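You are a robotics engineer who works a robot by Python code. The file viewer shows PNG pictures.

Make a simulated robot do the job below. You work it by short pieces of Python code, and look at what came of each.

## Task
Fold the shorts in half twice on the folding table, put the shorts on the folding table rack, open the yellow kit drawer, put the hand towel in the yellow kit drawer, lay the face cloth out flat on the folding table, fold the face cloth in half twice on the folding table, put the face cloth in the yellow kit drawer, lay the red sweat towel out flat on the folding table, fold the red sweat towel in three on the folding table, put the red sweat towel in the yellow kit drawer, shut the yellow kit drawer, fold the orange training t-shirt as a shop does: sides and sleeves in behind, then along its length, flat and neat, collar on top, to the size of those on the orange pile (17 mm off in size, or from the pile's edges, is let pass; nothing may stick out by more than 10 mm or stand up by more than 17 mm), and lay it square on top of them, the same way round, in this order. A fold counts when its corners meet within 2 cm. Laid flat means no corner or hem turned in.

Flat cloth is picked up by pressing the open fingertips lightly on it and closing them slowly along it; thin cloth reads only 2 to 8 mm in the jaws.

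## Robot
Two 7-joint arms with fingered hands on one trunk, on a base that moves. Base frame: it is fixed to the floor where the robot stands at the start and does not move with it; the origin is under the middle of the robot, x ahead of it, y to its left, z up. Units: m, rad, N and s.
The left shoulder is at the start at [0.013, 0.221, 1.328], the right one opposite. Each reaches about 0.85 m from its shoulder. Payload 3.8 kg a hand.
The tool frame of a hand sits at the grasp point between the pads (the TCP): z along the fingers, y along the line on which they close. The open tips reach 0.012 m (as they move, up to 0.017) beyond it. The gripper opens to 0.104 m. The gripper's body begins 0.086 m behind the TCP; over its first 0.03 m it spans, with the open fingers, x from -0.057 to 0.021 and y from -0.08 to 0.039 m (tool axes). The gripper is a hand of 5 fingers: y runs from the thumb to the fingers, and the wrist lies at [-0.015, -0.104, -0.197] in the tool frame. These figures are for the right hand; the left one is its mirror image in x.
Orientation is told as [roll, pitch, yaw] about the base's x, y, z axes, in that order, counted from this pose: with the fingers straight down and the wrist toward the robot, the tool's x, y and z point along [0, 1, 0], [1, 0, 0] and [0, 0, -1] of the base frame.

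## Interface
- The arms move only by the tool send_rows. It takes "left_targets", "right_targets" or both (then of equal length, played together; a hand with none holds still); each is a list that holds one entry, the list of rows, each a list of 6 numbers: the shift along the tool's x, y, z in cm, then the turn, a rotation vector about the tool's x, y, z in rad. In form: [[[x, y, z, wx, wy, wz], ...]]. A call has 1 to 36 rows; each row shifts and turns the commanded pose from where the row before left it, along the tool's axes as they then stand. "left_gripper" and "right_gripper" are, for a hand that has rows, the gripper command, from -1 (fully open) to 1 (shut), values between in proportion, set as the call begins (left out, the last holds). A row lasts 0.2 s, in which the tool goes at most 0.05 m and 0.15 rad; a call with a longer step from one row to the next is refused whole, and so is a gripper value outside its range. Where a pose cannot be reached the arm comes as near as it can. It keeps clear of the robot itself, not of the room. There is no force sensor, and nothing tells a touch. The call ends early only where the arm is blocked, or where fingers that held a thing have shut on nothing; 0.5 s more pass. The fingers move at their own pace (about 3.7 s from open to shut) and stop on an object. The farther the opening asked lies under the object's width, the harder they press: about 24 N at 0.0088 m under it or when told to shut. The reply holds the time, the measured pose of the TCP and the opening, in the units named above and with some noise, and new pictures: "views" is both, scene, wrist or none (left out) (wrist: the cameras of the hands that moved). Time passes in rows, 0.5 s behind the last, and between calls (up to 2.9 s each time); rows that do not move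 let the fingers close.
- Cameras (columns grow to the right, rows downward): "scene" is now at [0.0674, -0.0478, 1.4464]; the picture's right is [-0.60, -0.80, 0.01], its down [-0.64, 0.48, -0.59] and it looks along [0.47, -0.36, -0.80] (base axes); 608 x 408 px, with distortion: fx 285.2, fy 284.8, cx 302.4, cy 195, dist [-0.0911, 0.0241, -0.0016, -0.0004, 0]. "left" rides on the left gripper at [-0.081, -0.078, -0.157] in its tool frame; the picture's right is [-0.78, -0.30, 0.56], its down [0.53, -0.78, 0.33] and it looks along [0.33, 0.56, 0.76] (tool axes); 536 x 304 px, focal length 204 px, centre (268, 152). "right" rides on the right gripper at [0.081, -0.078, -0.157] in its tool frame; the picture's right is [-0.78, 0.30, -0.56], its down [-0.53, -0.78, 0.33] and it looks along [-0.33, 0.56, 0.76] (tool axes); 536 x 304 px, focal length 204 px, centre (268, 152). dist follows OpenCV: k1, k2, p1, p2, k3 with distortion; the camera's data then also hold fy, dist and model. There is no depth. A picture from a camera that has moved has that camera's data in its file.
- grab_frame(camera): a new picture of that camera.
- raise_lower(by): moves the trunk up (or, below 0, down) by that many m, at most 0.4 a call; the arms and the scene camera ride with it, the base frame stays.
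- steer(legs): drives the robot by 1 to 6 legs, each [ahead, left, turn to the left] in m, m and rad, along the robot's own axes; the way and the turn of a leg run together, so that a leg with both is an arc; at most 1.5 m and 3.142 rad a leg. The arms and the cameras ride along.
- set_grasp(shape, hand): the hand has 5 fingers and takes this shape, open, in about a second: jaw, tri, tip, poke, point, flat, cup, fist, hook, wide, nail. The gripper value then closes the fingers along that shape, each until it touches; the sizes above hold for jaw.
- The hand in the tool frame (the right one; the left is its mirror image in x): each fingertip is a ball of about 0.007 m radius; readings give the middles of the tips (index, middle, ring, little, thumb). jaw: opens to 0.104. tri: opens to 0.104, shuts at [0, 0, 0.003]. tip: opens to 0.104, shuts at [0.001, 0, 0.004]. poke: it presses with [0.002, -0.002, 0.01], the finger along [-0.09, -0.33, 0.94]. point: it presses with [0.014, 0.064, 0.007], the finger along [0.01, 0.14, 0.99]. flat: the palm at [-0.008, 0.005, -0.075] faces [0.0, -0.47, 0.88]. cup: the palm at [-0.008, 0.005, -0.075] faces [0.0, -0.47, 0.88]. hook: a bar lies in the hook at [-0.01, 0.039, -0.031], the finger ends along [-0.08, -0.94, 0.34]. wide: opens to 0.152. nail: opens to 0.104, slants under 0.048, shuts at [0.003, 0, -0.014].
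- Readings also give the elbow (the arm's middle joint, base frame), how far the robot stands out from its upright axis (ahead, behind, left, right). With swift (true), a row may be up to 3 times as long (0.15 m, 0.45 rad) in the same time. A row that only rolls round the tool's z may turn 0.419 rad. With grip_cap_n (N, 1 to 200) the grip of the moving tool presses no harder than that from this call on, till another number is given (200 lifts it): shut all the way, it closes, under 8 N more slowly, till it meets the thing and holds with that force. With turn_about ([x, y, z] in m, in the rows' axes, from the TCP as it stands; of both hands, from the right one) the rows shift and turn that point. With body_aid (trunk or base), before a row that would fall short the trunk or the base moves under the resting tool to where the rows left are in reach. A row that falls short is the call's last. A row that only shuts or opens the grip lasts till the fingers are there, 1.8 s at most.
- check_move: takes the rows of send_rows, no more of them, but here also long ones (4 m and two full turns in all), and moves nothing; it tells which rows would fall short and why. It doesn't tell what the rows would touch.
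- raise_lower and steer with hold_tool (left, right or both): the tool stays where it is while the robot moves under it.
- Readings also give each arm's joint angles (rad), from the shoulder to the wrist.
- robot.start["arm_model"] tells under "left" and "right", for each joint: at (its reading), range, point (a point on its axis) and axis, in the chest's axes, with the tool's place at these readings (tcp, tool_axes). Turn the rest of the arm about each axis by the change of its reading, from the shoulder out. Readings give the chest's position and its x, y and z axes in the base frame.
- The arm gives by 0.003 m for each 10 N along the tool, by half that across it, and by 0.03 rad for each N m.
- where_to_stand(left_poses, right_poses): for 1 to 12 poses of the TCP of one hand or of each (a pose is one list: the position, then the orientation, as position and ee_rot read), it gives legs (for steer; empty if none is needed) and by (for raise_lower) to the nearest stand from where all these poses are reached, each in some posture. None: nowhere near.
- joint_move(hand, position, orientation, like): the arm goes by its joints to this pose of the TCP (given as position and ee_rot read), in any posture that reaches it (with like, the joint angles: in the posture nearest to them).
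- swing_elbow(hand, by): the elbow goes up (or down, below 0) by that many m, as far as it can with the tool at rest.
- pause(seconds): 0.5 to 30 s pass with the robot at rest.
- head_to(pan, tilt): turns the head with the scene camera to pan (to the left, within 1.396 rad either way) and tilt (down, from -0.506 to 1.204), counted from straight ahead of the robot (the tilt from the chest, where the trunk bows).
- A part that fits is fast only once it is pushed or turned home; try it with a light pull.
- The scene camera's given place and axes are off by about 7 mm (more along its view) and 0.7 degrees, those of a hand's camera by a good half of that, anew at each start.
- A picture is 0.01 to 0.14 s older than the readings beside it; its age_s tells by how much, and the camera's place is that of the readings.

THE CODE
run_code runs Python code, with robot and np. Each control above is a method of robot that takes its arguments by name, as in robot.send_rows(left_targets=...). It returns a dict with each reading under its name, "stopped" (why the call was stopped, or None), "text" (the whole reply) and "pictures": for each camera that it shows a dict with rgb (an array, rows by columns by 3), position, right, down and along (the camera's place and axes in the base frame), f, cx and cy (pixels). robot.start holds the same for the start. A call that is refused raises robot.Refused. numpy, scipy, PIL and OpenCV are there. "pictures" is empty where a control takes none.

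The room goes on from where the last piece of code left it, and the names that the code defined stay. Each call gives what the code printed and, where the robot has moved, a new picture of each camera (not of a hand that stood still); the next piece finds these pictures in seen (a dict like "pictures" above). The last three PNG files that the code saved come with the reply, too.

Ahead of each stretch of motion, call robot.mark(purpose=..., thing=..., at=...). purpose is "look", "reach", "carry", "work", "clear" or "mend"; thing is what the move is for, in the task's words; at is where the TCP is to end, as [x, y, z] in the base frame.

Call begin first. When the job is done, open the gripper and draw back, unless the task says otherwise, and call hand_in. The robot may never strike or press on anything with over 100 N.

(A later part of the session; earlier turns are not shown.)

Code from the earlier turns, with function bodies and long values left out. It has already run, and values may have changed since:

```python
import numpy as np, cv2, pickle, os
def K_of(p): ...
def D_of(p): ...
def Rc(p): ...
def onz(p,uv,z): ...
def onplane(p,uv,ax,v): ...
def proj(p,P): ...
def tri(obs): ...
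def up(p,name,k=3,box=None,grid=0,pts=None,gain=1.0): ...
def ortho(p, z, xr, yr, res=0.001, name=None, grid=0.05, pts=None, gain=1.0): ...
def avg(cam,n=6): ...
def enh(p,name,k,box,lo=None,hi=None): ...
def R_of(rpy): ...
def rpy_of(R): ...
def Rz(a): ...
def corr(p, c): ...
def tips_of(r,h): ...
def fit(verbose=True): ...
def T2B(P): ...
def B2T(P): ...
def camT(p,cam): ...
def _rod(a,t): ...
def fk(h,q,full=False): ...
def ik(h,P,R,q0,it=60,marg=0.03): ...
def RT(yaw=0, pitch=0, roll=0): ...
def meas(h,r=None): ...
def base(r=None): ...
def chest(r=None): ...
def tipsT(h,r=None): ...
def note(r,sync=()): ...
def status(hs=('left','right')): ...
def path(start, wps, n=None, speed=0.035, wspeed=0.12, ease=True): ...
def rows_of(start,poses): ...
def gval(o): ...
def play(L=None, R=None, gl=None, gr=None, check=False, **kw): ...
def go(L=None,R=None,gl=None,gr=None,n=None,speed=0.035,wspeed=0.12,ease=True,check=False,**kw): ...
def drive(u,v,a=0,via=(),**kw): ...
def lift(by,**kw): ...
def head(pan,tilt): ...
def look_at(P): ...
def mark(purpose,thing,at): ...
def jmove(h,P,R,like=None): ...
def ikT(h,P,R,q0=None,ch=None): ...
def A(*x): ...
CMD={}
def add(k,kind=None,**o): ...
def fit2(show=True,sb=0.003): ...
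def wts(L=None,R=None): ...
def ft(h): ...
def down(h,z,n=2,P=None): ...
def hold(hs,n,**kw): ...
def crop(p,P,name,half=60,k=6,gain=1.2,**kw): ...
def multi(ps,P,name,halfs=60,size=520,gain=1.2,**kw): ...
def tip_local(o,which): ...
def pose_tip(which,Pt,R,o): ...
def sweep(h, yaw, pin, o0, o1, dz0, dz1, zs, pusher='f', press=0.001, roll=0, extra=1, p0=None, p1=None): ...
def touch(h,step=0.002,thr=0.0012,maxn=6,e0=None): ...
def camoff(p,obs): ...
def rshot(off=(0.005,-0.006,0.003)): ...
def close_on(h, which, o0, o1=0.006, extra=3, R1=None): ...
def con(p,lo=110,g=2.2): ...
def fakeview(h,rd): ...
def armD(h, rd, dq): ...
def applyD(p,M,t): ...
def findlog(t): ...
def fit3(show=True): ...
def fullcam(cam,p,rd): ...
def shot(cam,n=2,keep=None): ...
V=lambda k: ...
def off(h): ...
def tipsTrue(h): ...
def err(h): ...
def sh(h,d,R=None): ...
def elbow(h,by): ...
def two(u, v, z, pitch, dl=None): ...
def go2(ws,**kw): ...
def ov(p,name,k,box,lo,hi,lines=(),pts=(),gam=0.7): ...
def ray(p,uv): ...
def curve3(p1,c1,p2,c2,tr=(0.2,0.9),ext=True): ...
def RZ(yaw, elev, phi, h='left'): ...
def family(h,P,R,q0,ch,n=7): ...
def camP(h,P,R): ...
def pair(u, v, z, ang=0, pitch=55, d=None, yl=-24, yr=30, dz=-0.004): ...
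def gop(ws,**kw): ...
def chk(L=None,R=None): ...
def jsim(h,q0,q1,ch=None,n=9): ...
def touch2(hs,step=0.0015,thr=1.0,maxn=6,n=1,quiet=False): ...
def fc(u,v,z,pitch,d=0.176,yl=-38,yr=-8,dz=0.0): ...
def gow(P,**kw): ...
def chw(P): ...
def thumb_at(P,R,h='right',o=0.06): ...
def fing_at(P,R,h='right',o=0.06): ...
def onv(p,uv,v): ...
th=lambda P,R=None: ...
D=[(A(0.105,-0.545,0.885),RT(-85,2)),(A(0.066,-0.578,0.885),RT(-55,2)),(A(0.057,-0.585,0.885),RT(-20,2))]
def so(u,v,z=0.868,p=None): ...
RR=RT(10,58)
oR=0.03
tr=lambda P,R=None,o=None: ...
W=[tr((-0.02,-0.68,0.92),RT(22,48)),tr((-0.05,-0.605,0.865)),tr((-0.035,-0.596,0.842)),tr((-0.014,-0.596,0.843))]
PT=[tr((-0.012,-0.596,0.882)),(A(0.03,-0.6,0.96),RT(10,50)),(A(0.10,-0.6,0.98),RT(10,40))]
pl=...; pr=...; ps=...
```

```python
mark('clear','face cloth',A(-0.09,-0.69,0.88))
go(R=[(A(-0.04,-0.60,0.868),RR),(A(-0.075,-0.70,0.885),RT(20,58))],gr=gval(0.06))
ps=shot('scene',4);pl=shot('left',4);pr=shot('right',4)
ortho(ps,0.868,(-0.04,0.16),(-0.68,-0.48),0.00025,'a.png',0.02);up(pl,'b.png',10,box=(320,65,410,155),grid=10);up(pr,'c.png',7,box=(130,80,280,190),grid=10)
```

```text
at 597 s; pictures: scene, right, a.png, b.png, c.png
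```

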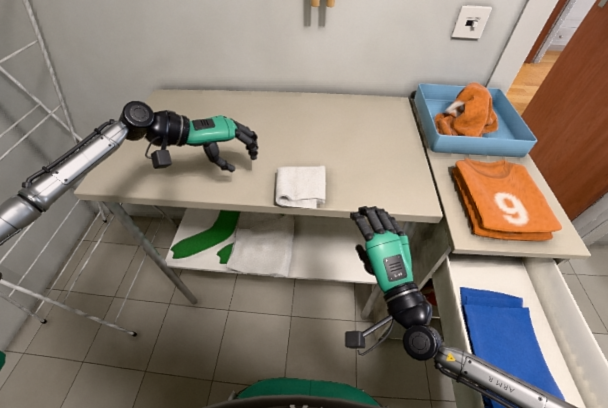

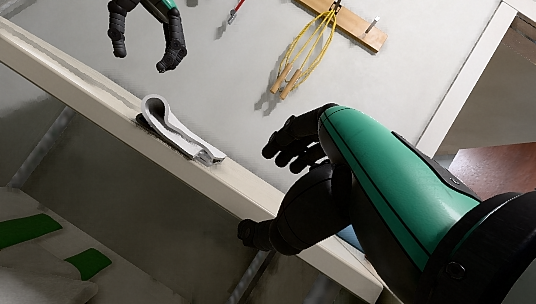

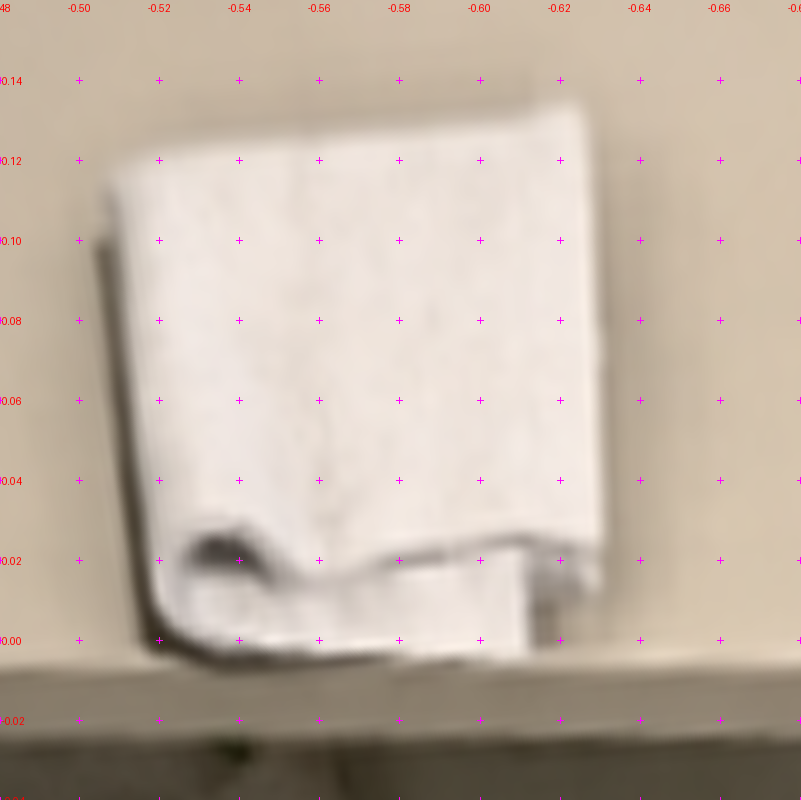

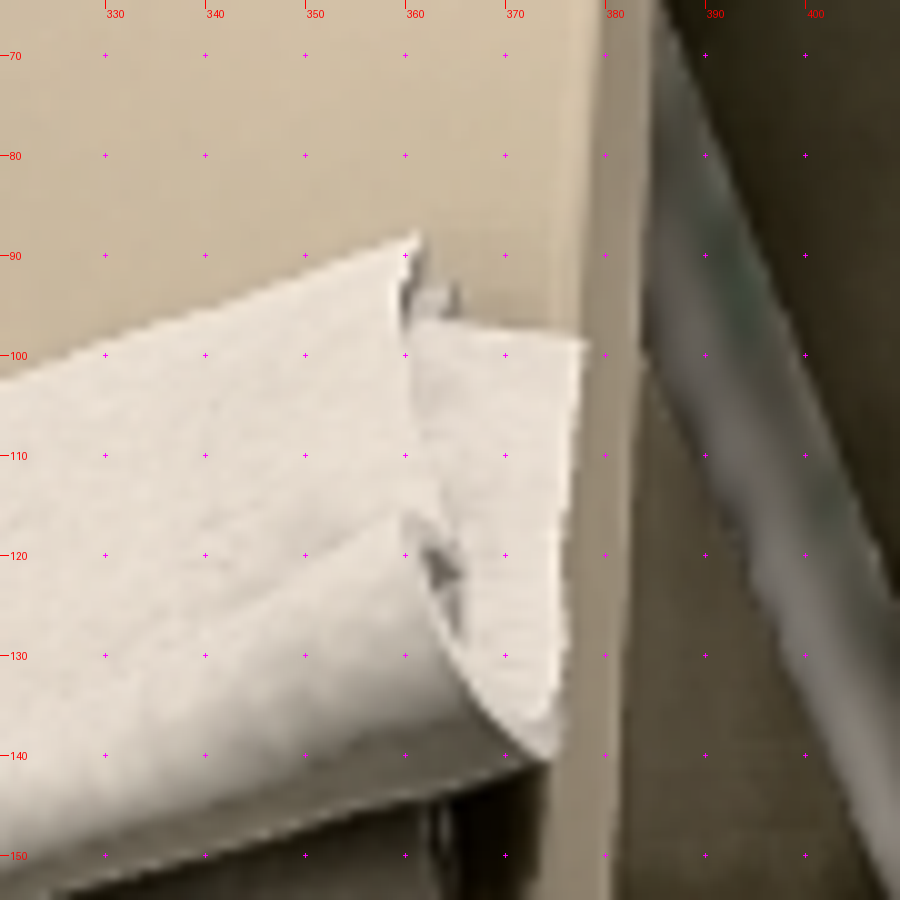

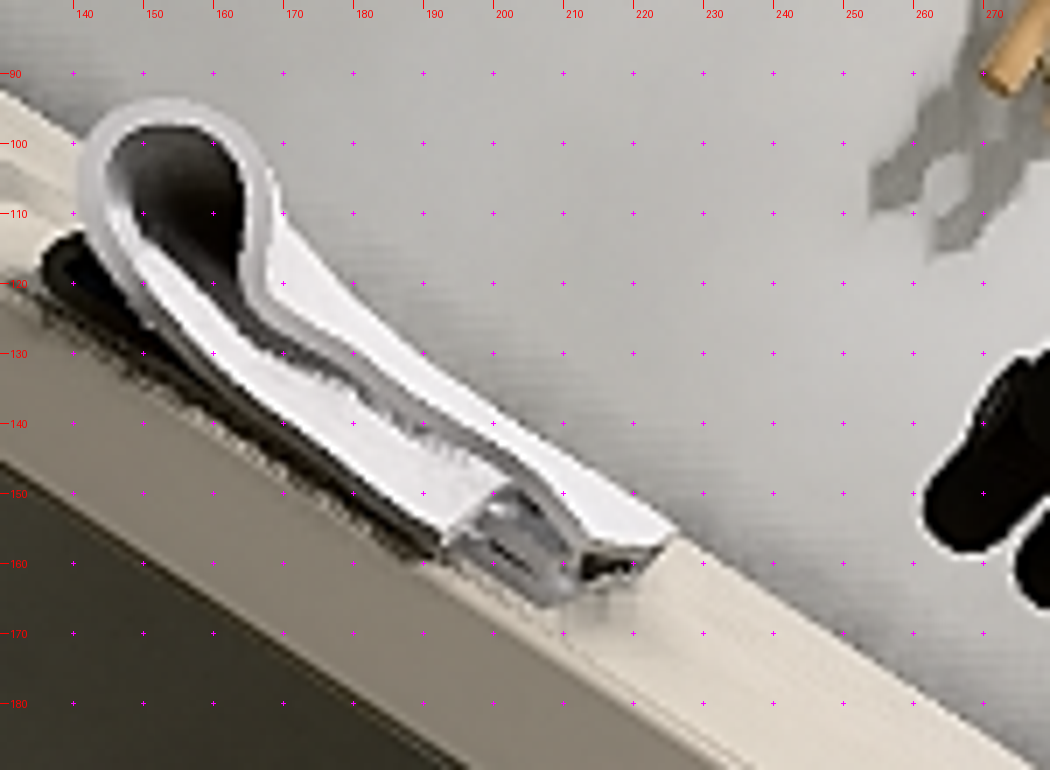

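```python
print('c3',tri([(pl,(378,98.7)),(ps,so(-0.004,-0.612)),(pr,(192.5,157.5))]))
print('c4',tri([(pl,(361.3,88)),(ps,so(0.023,-0.631)),(pr,(212.5,157))]))
print('c1',tri([(ps,so(0.011,-0.630)),(pr,(210,164))]))
RL=RT(-80,14);oL=0.025
tl=lambda P,R=None,o=None: thumb_at(P,RL if R is None else R,'left',oL if o is None else o)
W=[tl((0.02,-0.54,0.94),RT(-72,16)),tl((0.005,-0.588,0.905)),tl((0.005,-0.589,0.876))]
if chk(L=W):
    mark('mend','face cloth',W[-1][0])
    go(L=W,gl=gval(oL))
    status(['left']);print(tipsTrue('left'))
    ps=shot('scene');pl=shot('left');pr=shot('right')
    ortho(ps,0.868,(-0.04,0.16),(-0.68,-0.48),0.00025,'a.png',0.02);up(pl,'b.png',7,box=(220,130,360,260),grid=10);up(pr,'c.png',7,box=(130,80,280,190),grid=10)
```

```text
c3 (array([-0.0018, -0.6122,  0.8631]), [array([-0.7,  0.3]), array([0.1, 0.6]), array([ 0.4, -0.5])])
c4 (array([ 0.0161, -0.6298,  0.8755]), [array([0.1, 0.4]), array([-0.5,  0.2]), array([1.3, 0. ])])
c1 (array([ 0.0134, -0.6307,  0.8653]), [array([ 0.3, -0.1]), array([-0.5, -0.2])])
every row is in reach
t 598.9 base [-0.5023 -0.6272  0.0055] chest [-0.5149 -0.626   1.2434] trunk [-0.314, 0.142] out [0.57, 0.36, 0.43, 0.49]
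  left [ 0.0087 -0.6094  0.8849] err [-0.0409 -0.294  -0.5432] mm [-0.004  0.001  0.   ] open 0.0244 q [0.845, 0.532, -0.967, 1.4, 1.604, -0.962, -0.965] elb [-0.2762 -0.2778  1.0671]
[[ 0.0064 -0.6289  0.8836]
 [ 0.0231 -0.6264  0.8843]
 [ 0.0379 -0.6217  0.8878]
 [ 0.0537 -0.6188  0.9002]
 [ 0.0052 -0.5889  0.8754]]
at 599 s; pictures: scene, left, a.png, b.png, c.png
```

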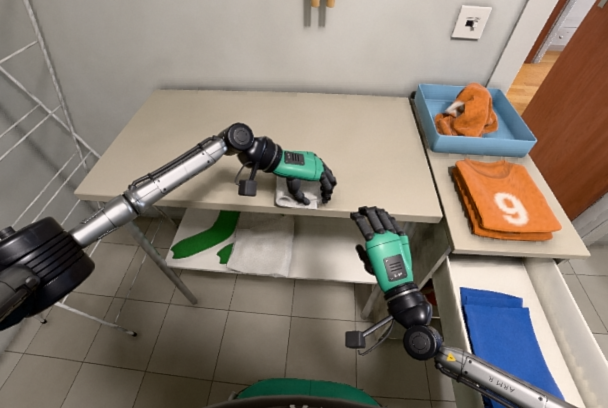

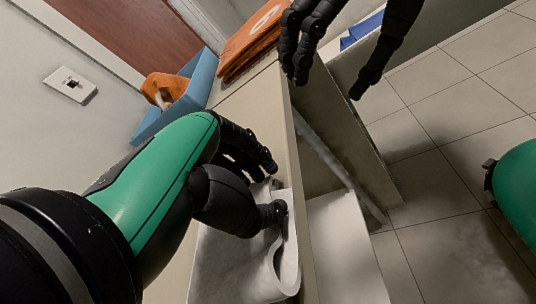

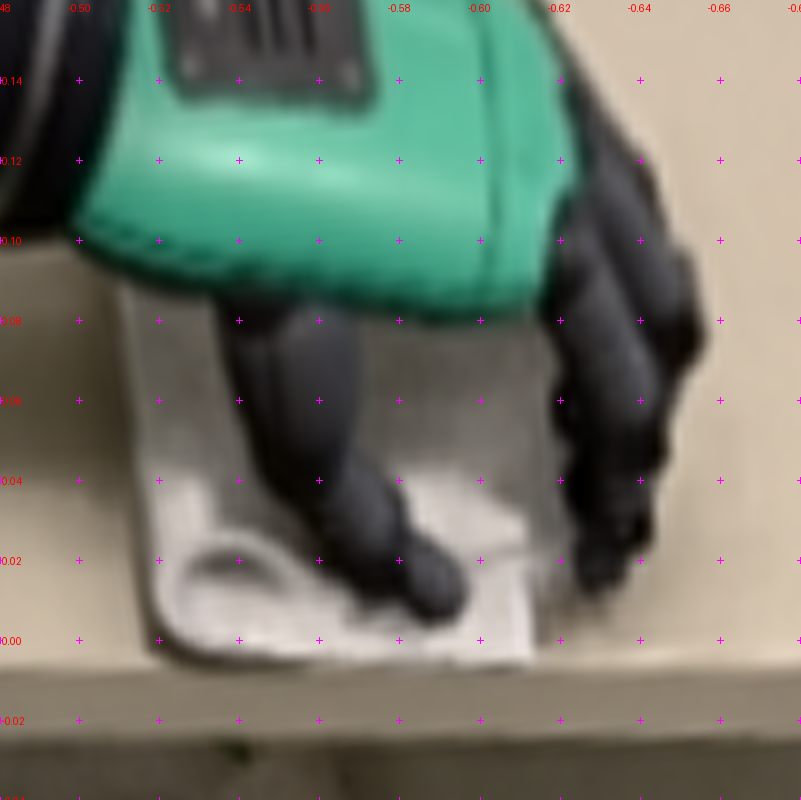

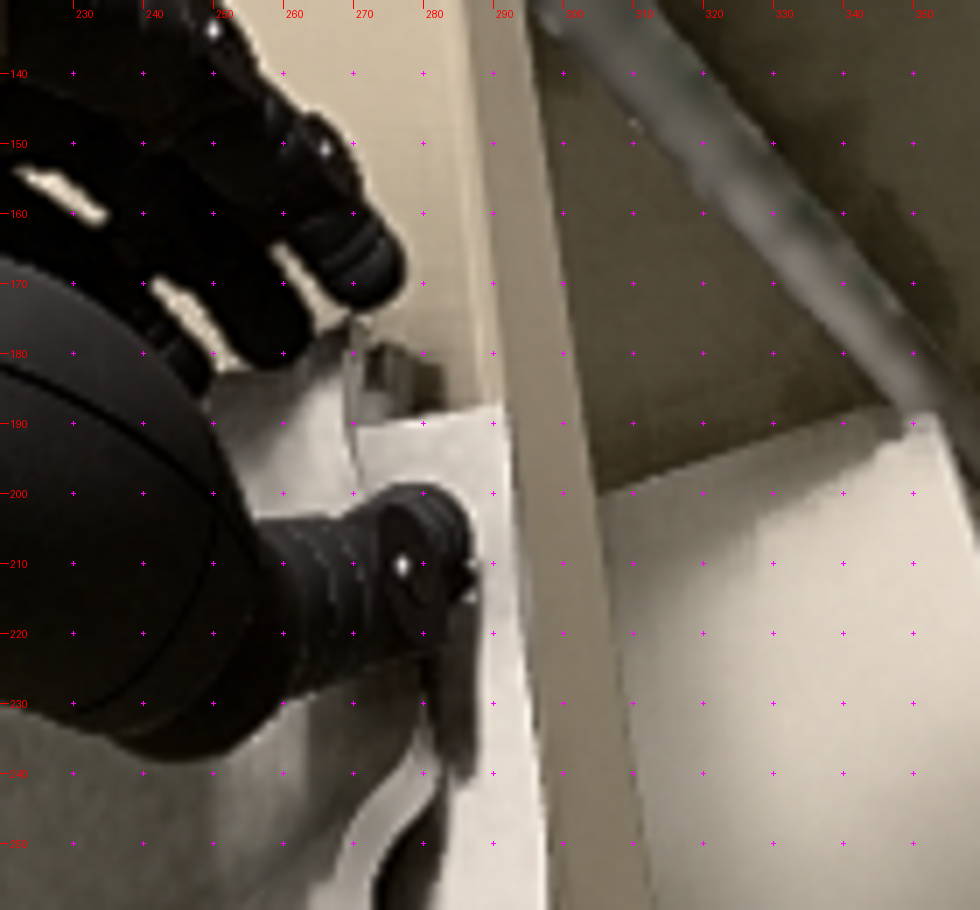

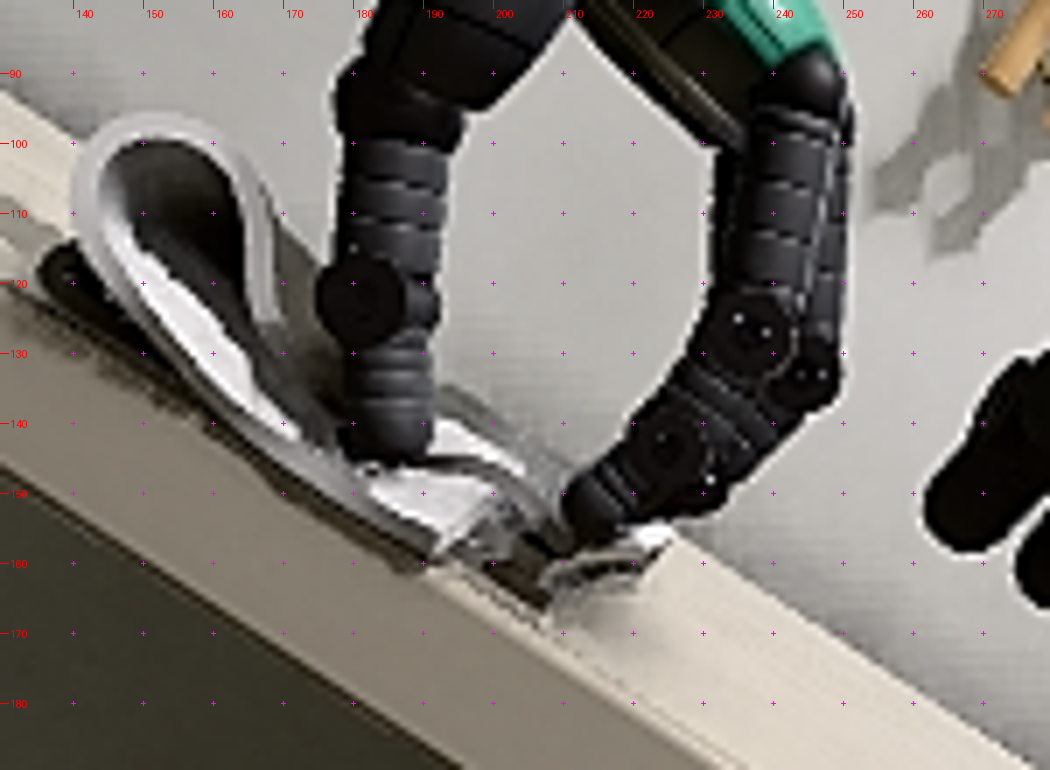

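```python
P,R=CMD['left']
go(L=[(P+A(-0.0015,-0.001,-0.003),R)],n=1)
touch2(['left'],step=0.0015,thr=1.0,maxn=6)
print(tipsTrue('left'))
pr0=shot('right');pl0=shot('left')
hold(['left'],4,gl=gval(0.013))
status(['left']);print(tipsTrue('left'))
ps=shot('scene');pl=shot('left');pr=shot('right')
up(pr0,'a.png',7,box=(130,80,280,190),grid=10);up(pl,'b.png',7,box=(220,130,360,260),grid=10);up(pr,'c.png',7,box=(130,80,280,190),grid=10)
```

```text
[('l', np.float64(0.8809), np.float64(0.4))]
[('l', np.float64(0.8794), np.float64(0.6))]
[('l', np.float64(0.8779), np.float64(2.2))]
[[ 0.0049 -0.6296  0.8788]
 [ 0.0216 -0.627   0.8795]
 [ 0.0365 -0.6224  0.883 ]
 [ 0.0522 -0.6194  0.8955]
 [ 0.0037 -0.5895  0.8706]]
t 602.5 base [-0.5023 -0.6273  0.0055] chest [-0.5148 -0.6263  1.2434] trunk [-0.314, 0.142] out [0.57, 0.36, 0.43, 0.49]
  left [ 0.007  -0.6104  0.8784] err [-0.2397 -0.3207  0.4568] mm [-0.004 -0.001  0.001] open 0.009 q [0.834, 0.527, -0.969, 1.393, 1.6, -0.953, -0.976] elb [-0.2775 -0.2789  1.0649]
[[ 0.0024 -0.6207  0.8752]
 [ 0.02   -0.6189  0.8753]
 [ 0.0358 -0.6125  0.8783]
 [ 0.0498 -0.6075  0.8899]
 [ 0.0044 -0.6035  0.8732]]
at 603 s; pictures: scene, left, a.png, b.png, c.png
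```

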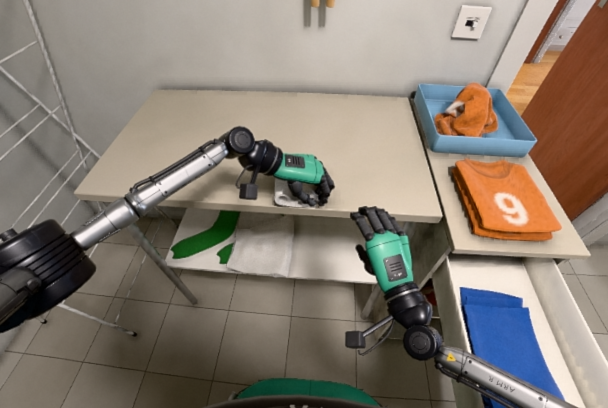

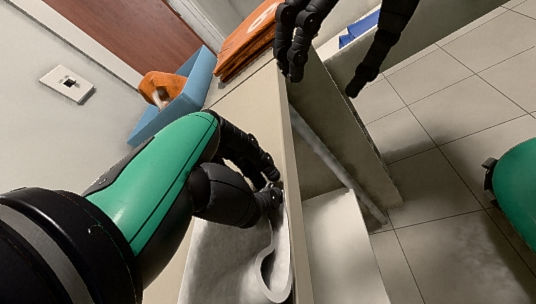

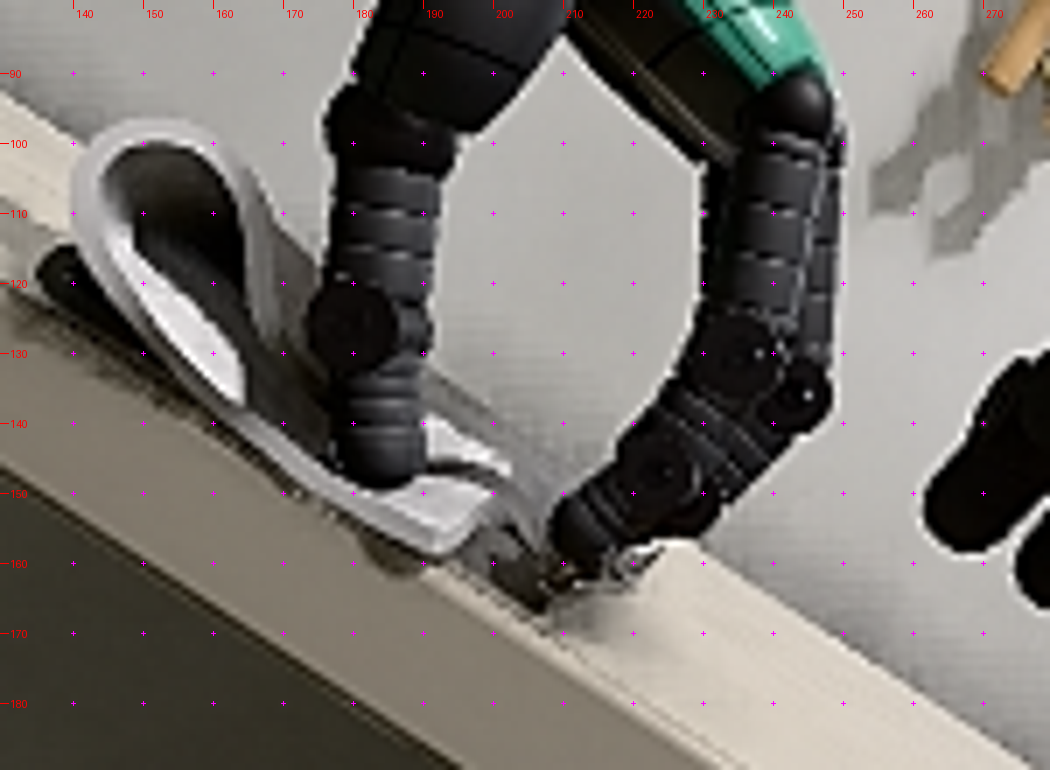

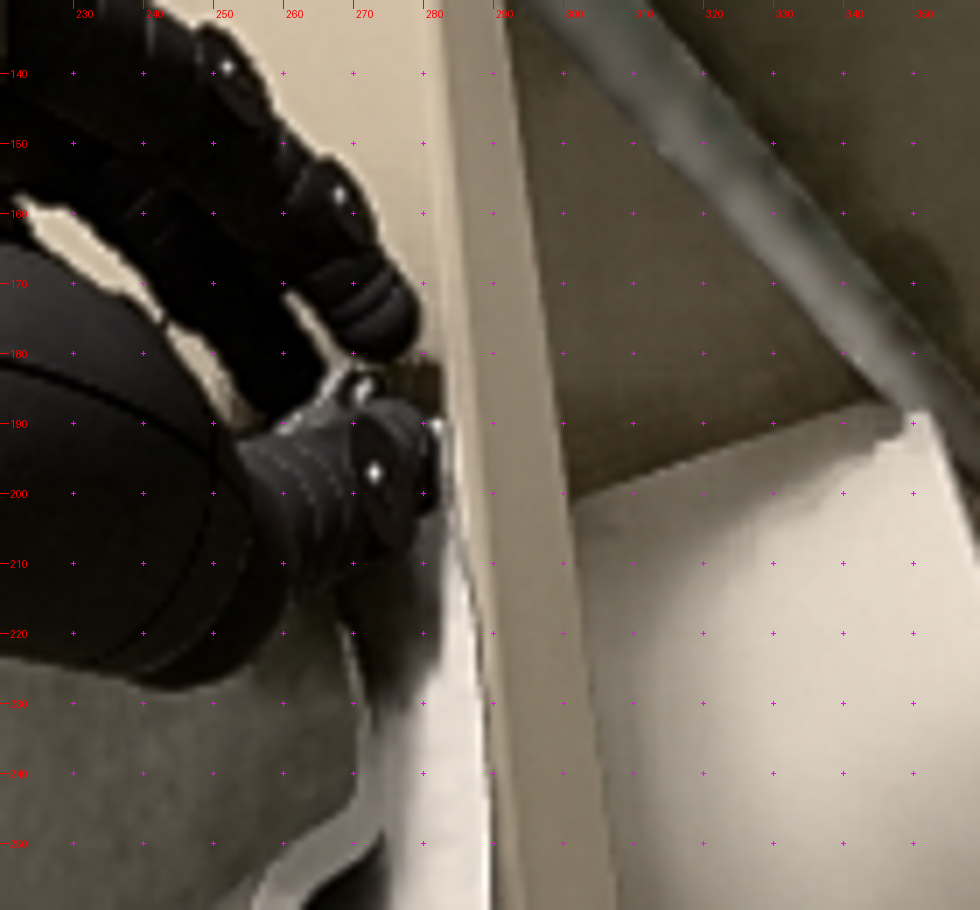

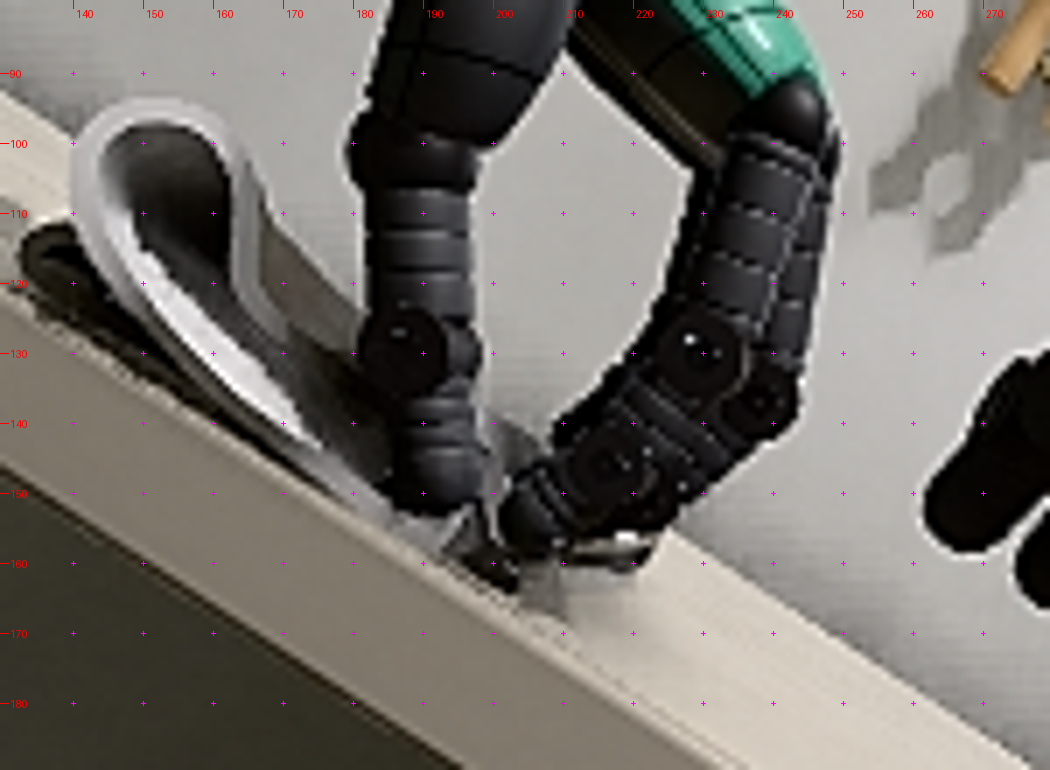

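```python
P,R=CMD['left']
go(L=[(P+A(0,0,0.012),R),(P+A(0.035,0.025,0.04),RT(-75,8))],n=4)
status(['left'])
ps=shot('scene',4);pl=shot('left',4);pr=shot('right',4)
ortho(ps,0.868,(-0.04,0.16),(-0.68,-0.48),0.00025,'a.png',0.02);up(pl,'b.png',8,box=(260,130,380,250),grid=10);up(pr,'c.png',10,box=(130,85,240,180),grid=10)
```

```text
t 604.0 base [-0.5023 -0.6272  0.0055] chest [-0.5147 -0.6262  1.2434] trunk [-0.314, 0.142] out [0.61, 0.36, 0.43, 0.49]
  left [ 0.0421 -0.5853  0.9175] err [-0.0715 -0.2239 -0.4432] mm [-0.002  0.003 -0.004] open 0.0106 q [0.969, 0.522, -0.977, 1.351, 1.518, -1.049, -0.808] elb [-0.2555 -0.2804  1.0919]
at 604 s; pictures: scene, left, a.png, b.png, c.png
```

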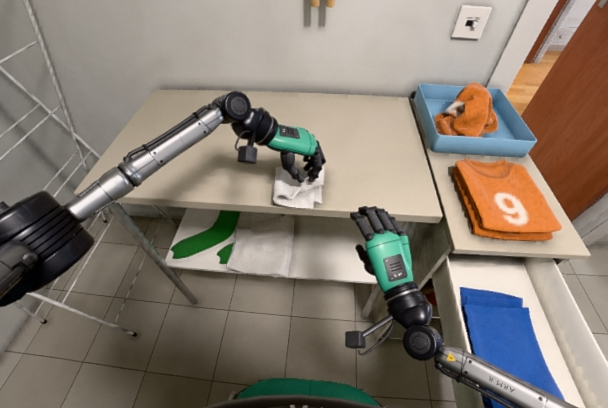

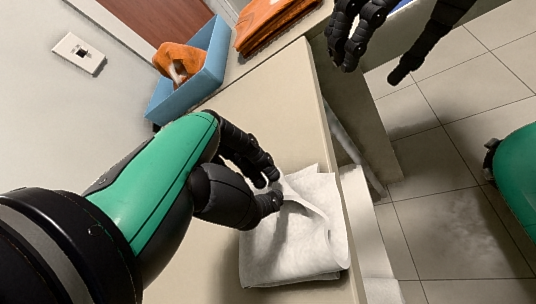

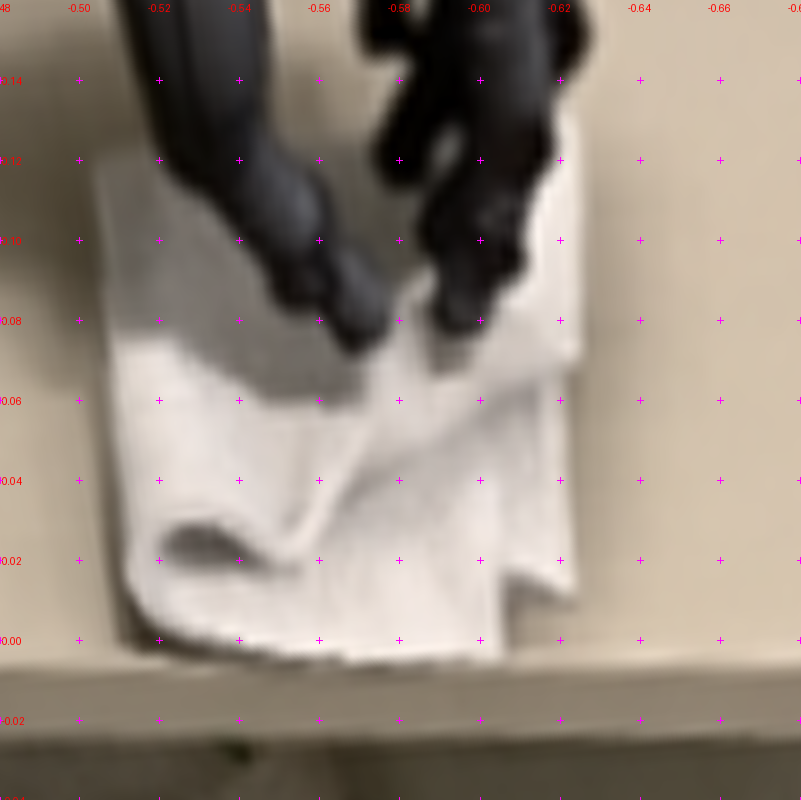

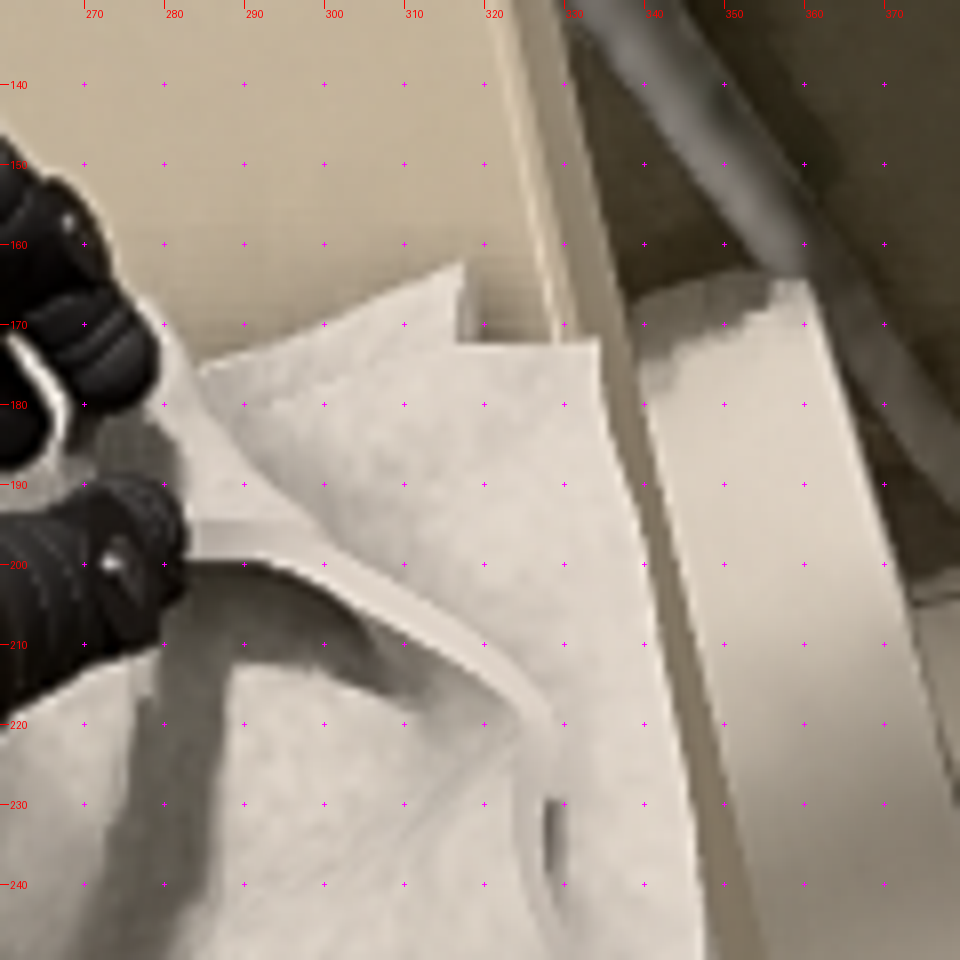

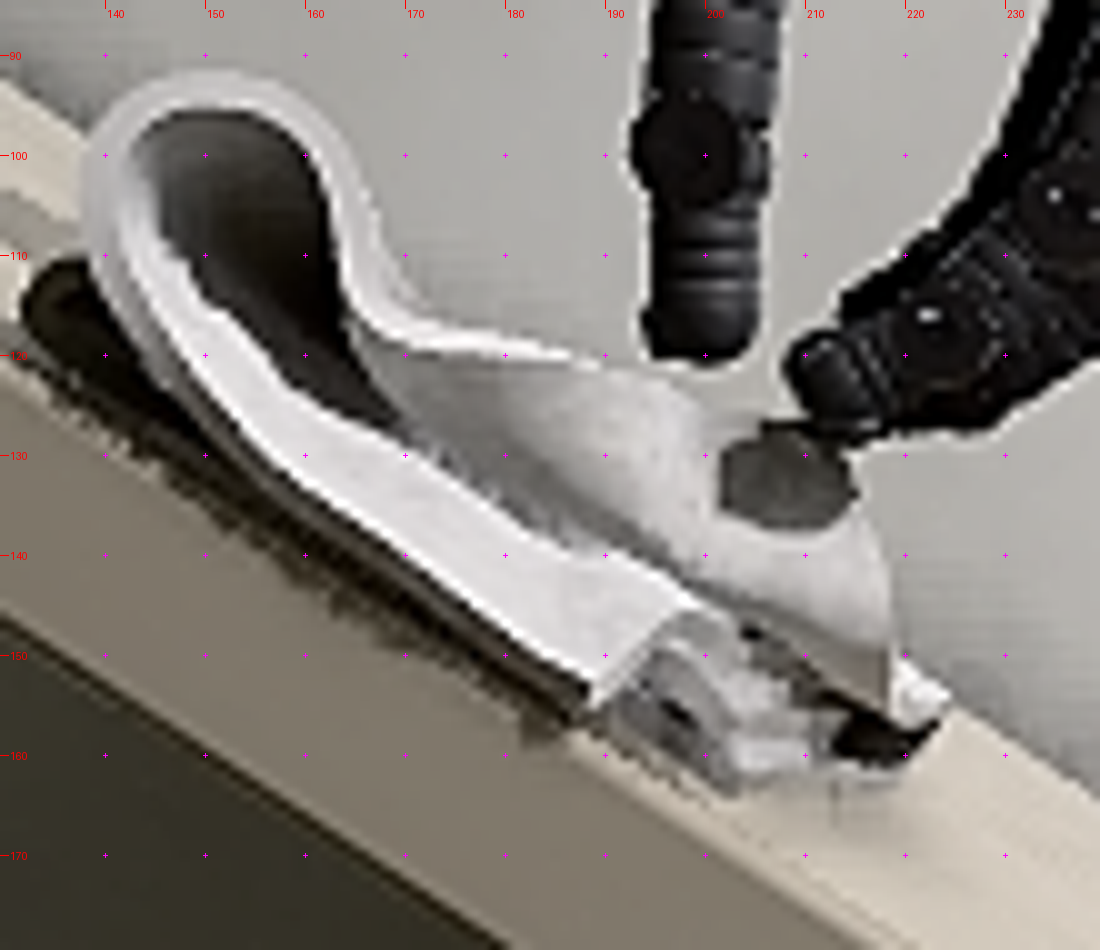

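```python
mark('mend','face cloth',A(0.009,-0.611,0.886))
go(L=[(A(0.018,-0.604,0.903),RT(-79,10)),(A(0.008,-0.611,0.887),RT(-80,10))],n=4)
go(L=[(A(0.008,-0.611,0.893),RT(-80,10))],n=4,gl=gval(0.03),ease=False)
oL=0.03;RL=RT(-80,28)
go(L=[(A(0.02,-0.615,0.912),RT(-80,16)),tl((0.062,-0.619,0.90))],n=5)
status(['left'])
ps=shot('scene',4);pl=shot('left',4);pr=shot('right',4)
ortho(ps,0.868,(-0.04,0.16),(-0.68,-0.48),0.00025,'a.png',0.02);up(pl,'b.png',8,box=(255,150,385,280),grid=10);up(pr,'c.png',10,box=(130,85,240,180),grid=10)
```

```text
t 608.3 base [-0.5023 -0.6273  0.0055] chest [-0.5145 -0.6263  1.2425] trunk [-0.314, 0.142] out [0.63, 0.36, 0.38, 0.49]
  left [ 0.066  -0.6391  0.9154] err [ 0.5858 -0.1684  0.4252] mm [-0.001  0.002 -0.   ] open 0.0276 q [0.881, 0.342, -0.819, 1.077, 1.813, -1.0, -1.274] elb [-0.2545 -0.3273  1.0639]
at 608 s; pictures: scene, left, a.png, b.png, c.png
```

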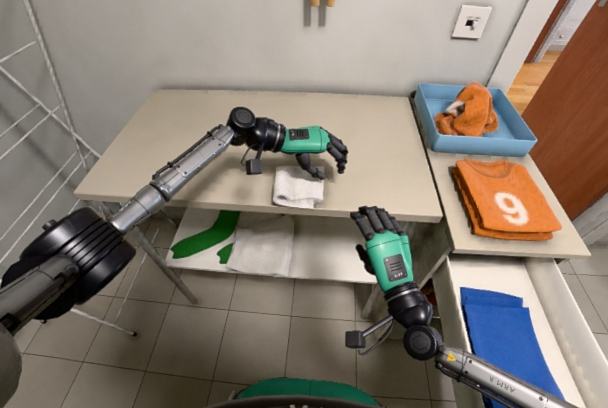

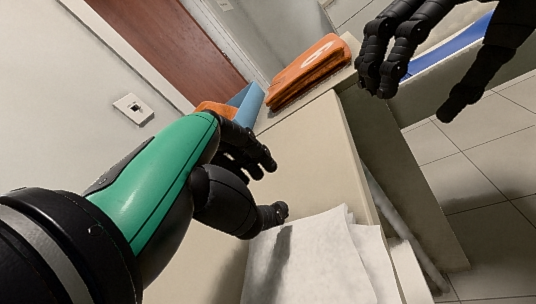

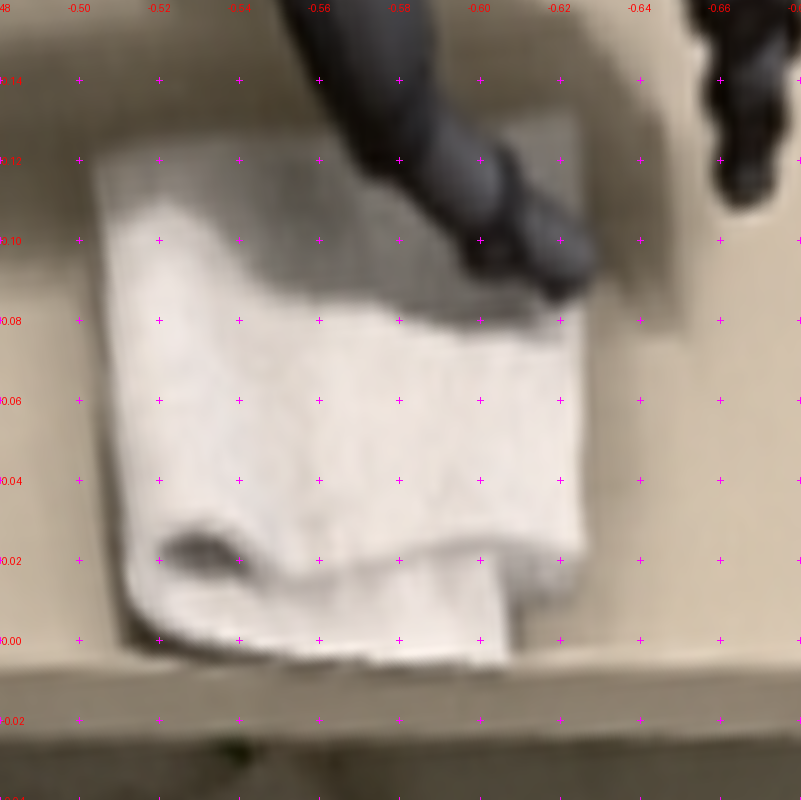

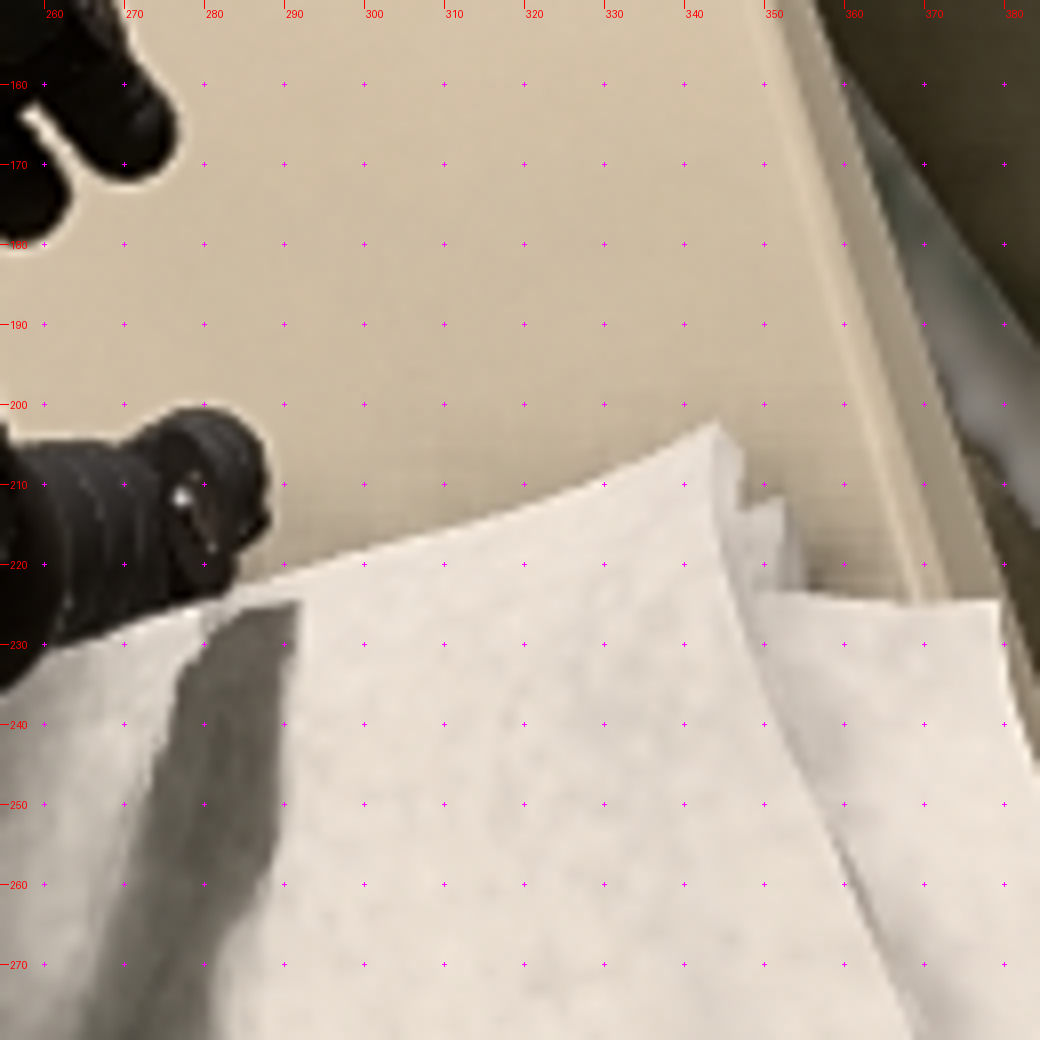

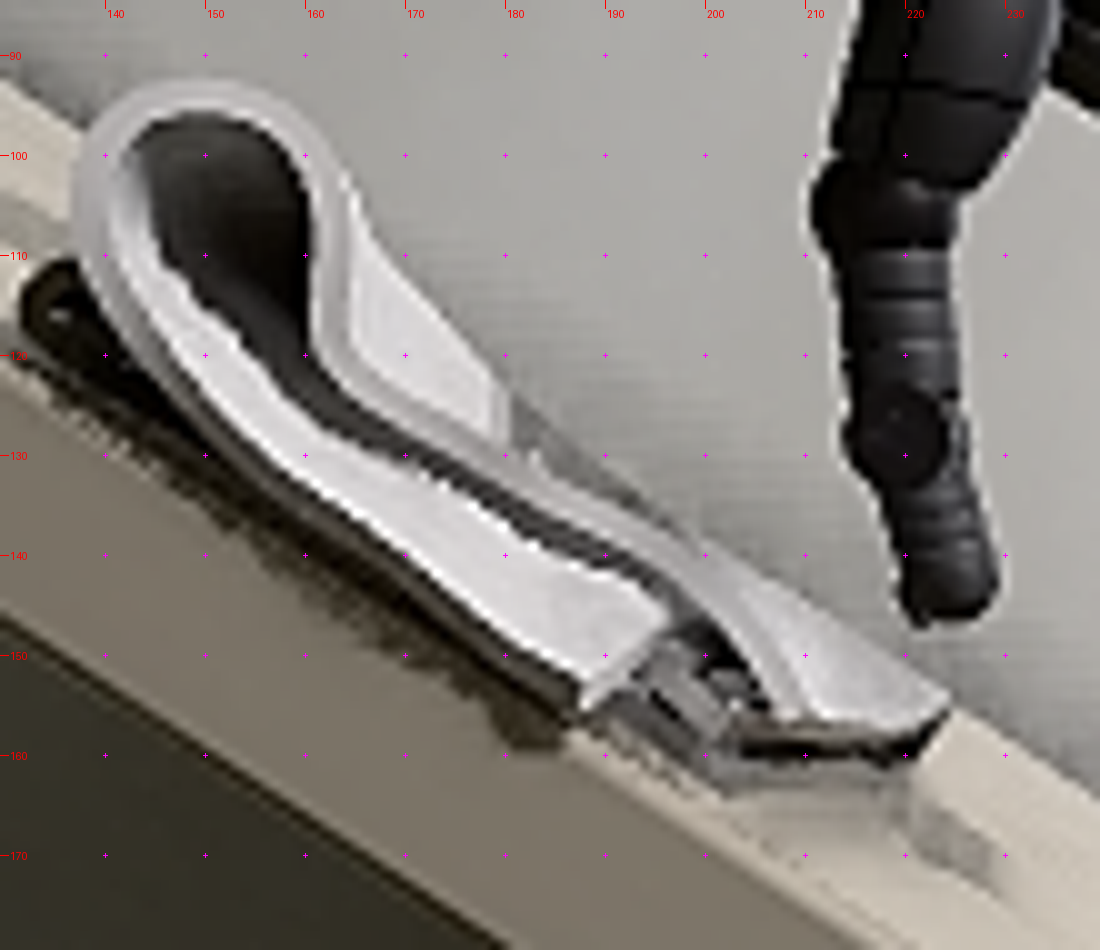

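```python
RR=RT(10,66);oR=0.022
Wr=[tr((-0.03,-0.63,0.885),RT(14,62)),tr((0.003,-0.583,0.882)),tr((0.003,-0.583,0.875))]
Wl=[tl((0.060,-0.619,0.884))]
if chk(R=Wr,L=Wl*3):
    go(R=Wr,L=Wl,gr=gval(oR))
    touch2(['left','right'],step=0.0015,thr=1.0,maxn=7)
    status();print(tipsTrue('left')[4],tipsTrue('right'))
    ps=shot('scene');pl=shot('left');pr=shot('right')
    up(ps,'a.png',8,box=(255,130,365,240),grid=10);up(pl,'b.png',6,box=(255,130,425,280),grid=10);up(pr,'c.png',6,box=(170,130,320,250),grid=10)
```

```text
every row is in reach
[('l', np.float64(0.8978), np.float64(-0.2)), ('r', np.float64(0.8903), np.float64(-0.1))]
[('l', np.float64(0.8963), np.float64(0.0)), ('r', np.float64(0.8888), np.float64(-0.1))]
[('l', np.float64(0.8948), np.float64(0.4)), ('r', np.float64(0.8873), np.float64(-0.0))]
[('l', np.float64(0.8933), np.float64(0.6)), ('r', np.float64(0.8858), np.float64(0.2))]
[('l', np.float64(0.8918), np.float64(0.4)), ('r', np.float64(0.8843), np.float64(0.1))]
[('l', np.float64(0.8903), np.float64(1.0)), ('r', np.float64(0.8828), np.float64(0.7))]
[('r', np.float64(0.8813), np.float64(1.7))]
t 614.8 base [-0.5024 -0.6273  0.0055] chest [-0.5153 -0.6264  1.2426] trunk [-0.314, 0.142] out [0.62, 0.36, 0.37, 0.35]
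  left [ 0.0624 -0.6393  0.8915] err [-1.1855 -0.5348  1.2129] mm [ 0.002 -0.001  0.002] open 0.0298 q [0.852, 0.319, -0.81, 1.03, 1.815, -0.993, -1.335] elb [-0.2583 -0.3327  1.057 ]
  right [ 0.0064 -0.5834  0.883 ] err [-0.7632 -0.5857  1.6776] mm [-0.001 -0.     0.003] open 0.0204 q [0.276, 0.241, -1.044, 1.454, -1.728, -0.895, 2.033] elb [-0.3963 -0.8923  0.9608]
[ 0.0584 -0.6201  0.8756] [[ 0.0184 -0.5741  0.9013]
 [ 0.0206 -0.5908  0.9001]
 [ 0.0209 -0.6077  0.9031]
 [ 0.0121 -0.624   0.9096]
 [ 0.0042 -0.5832  0.869 ]]
at 615 s; pictures: scene, right, left, a.png, b.png, c.png
```

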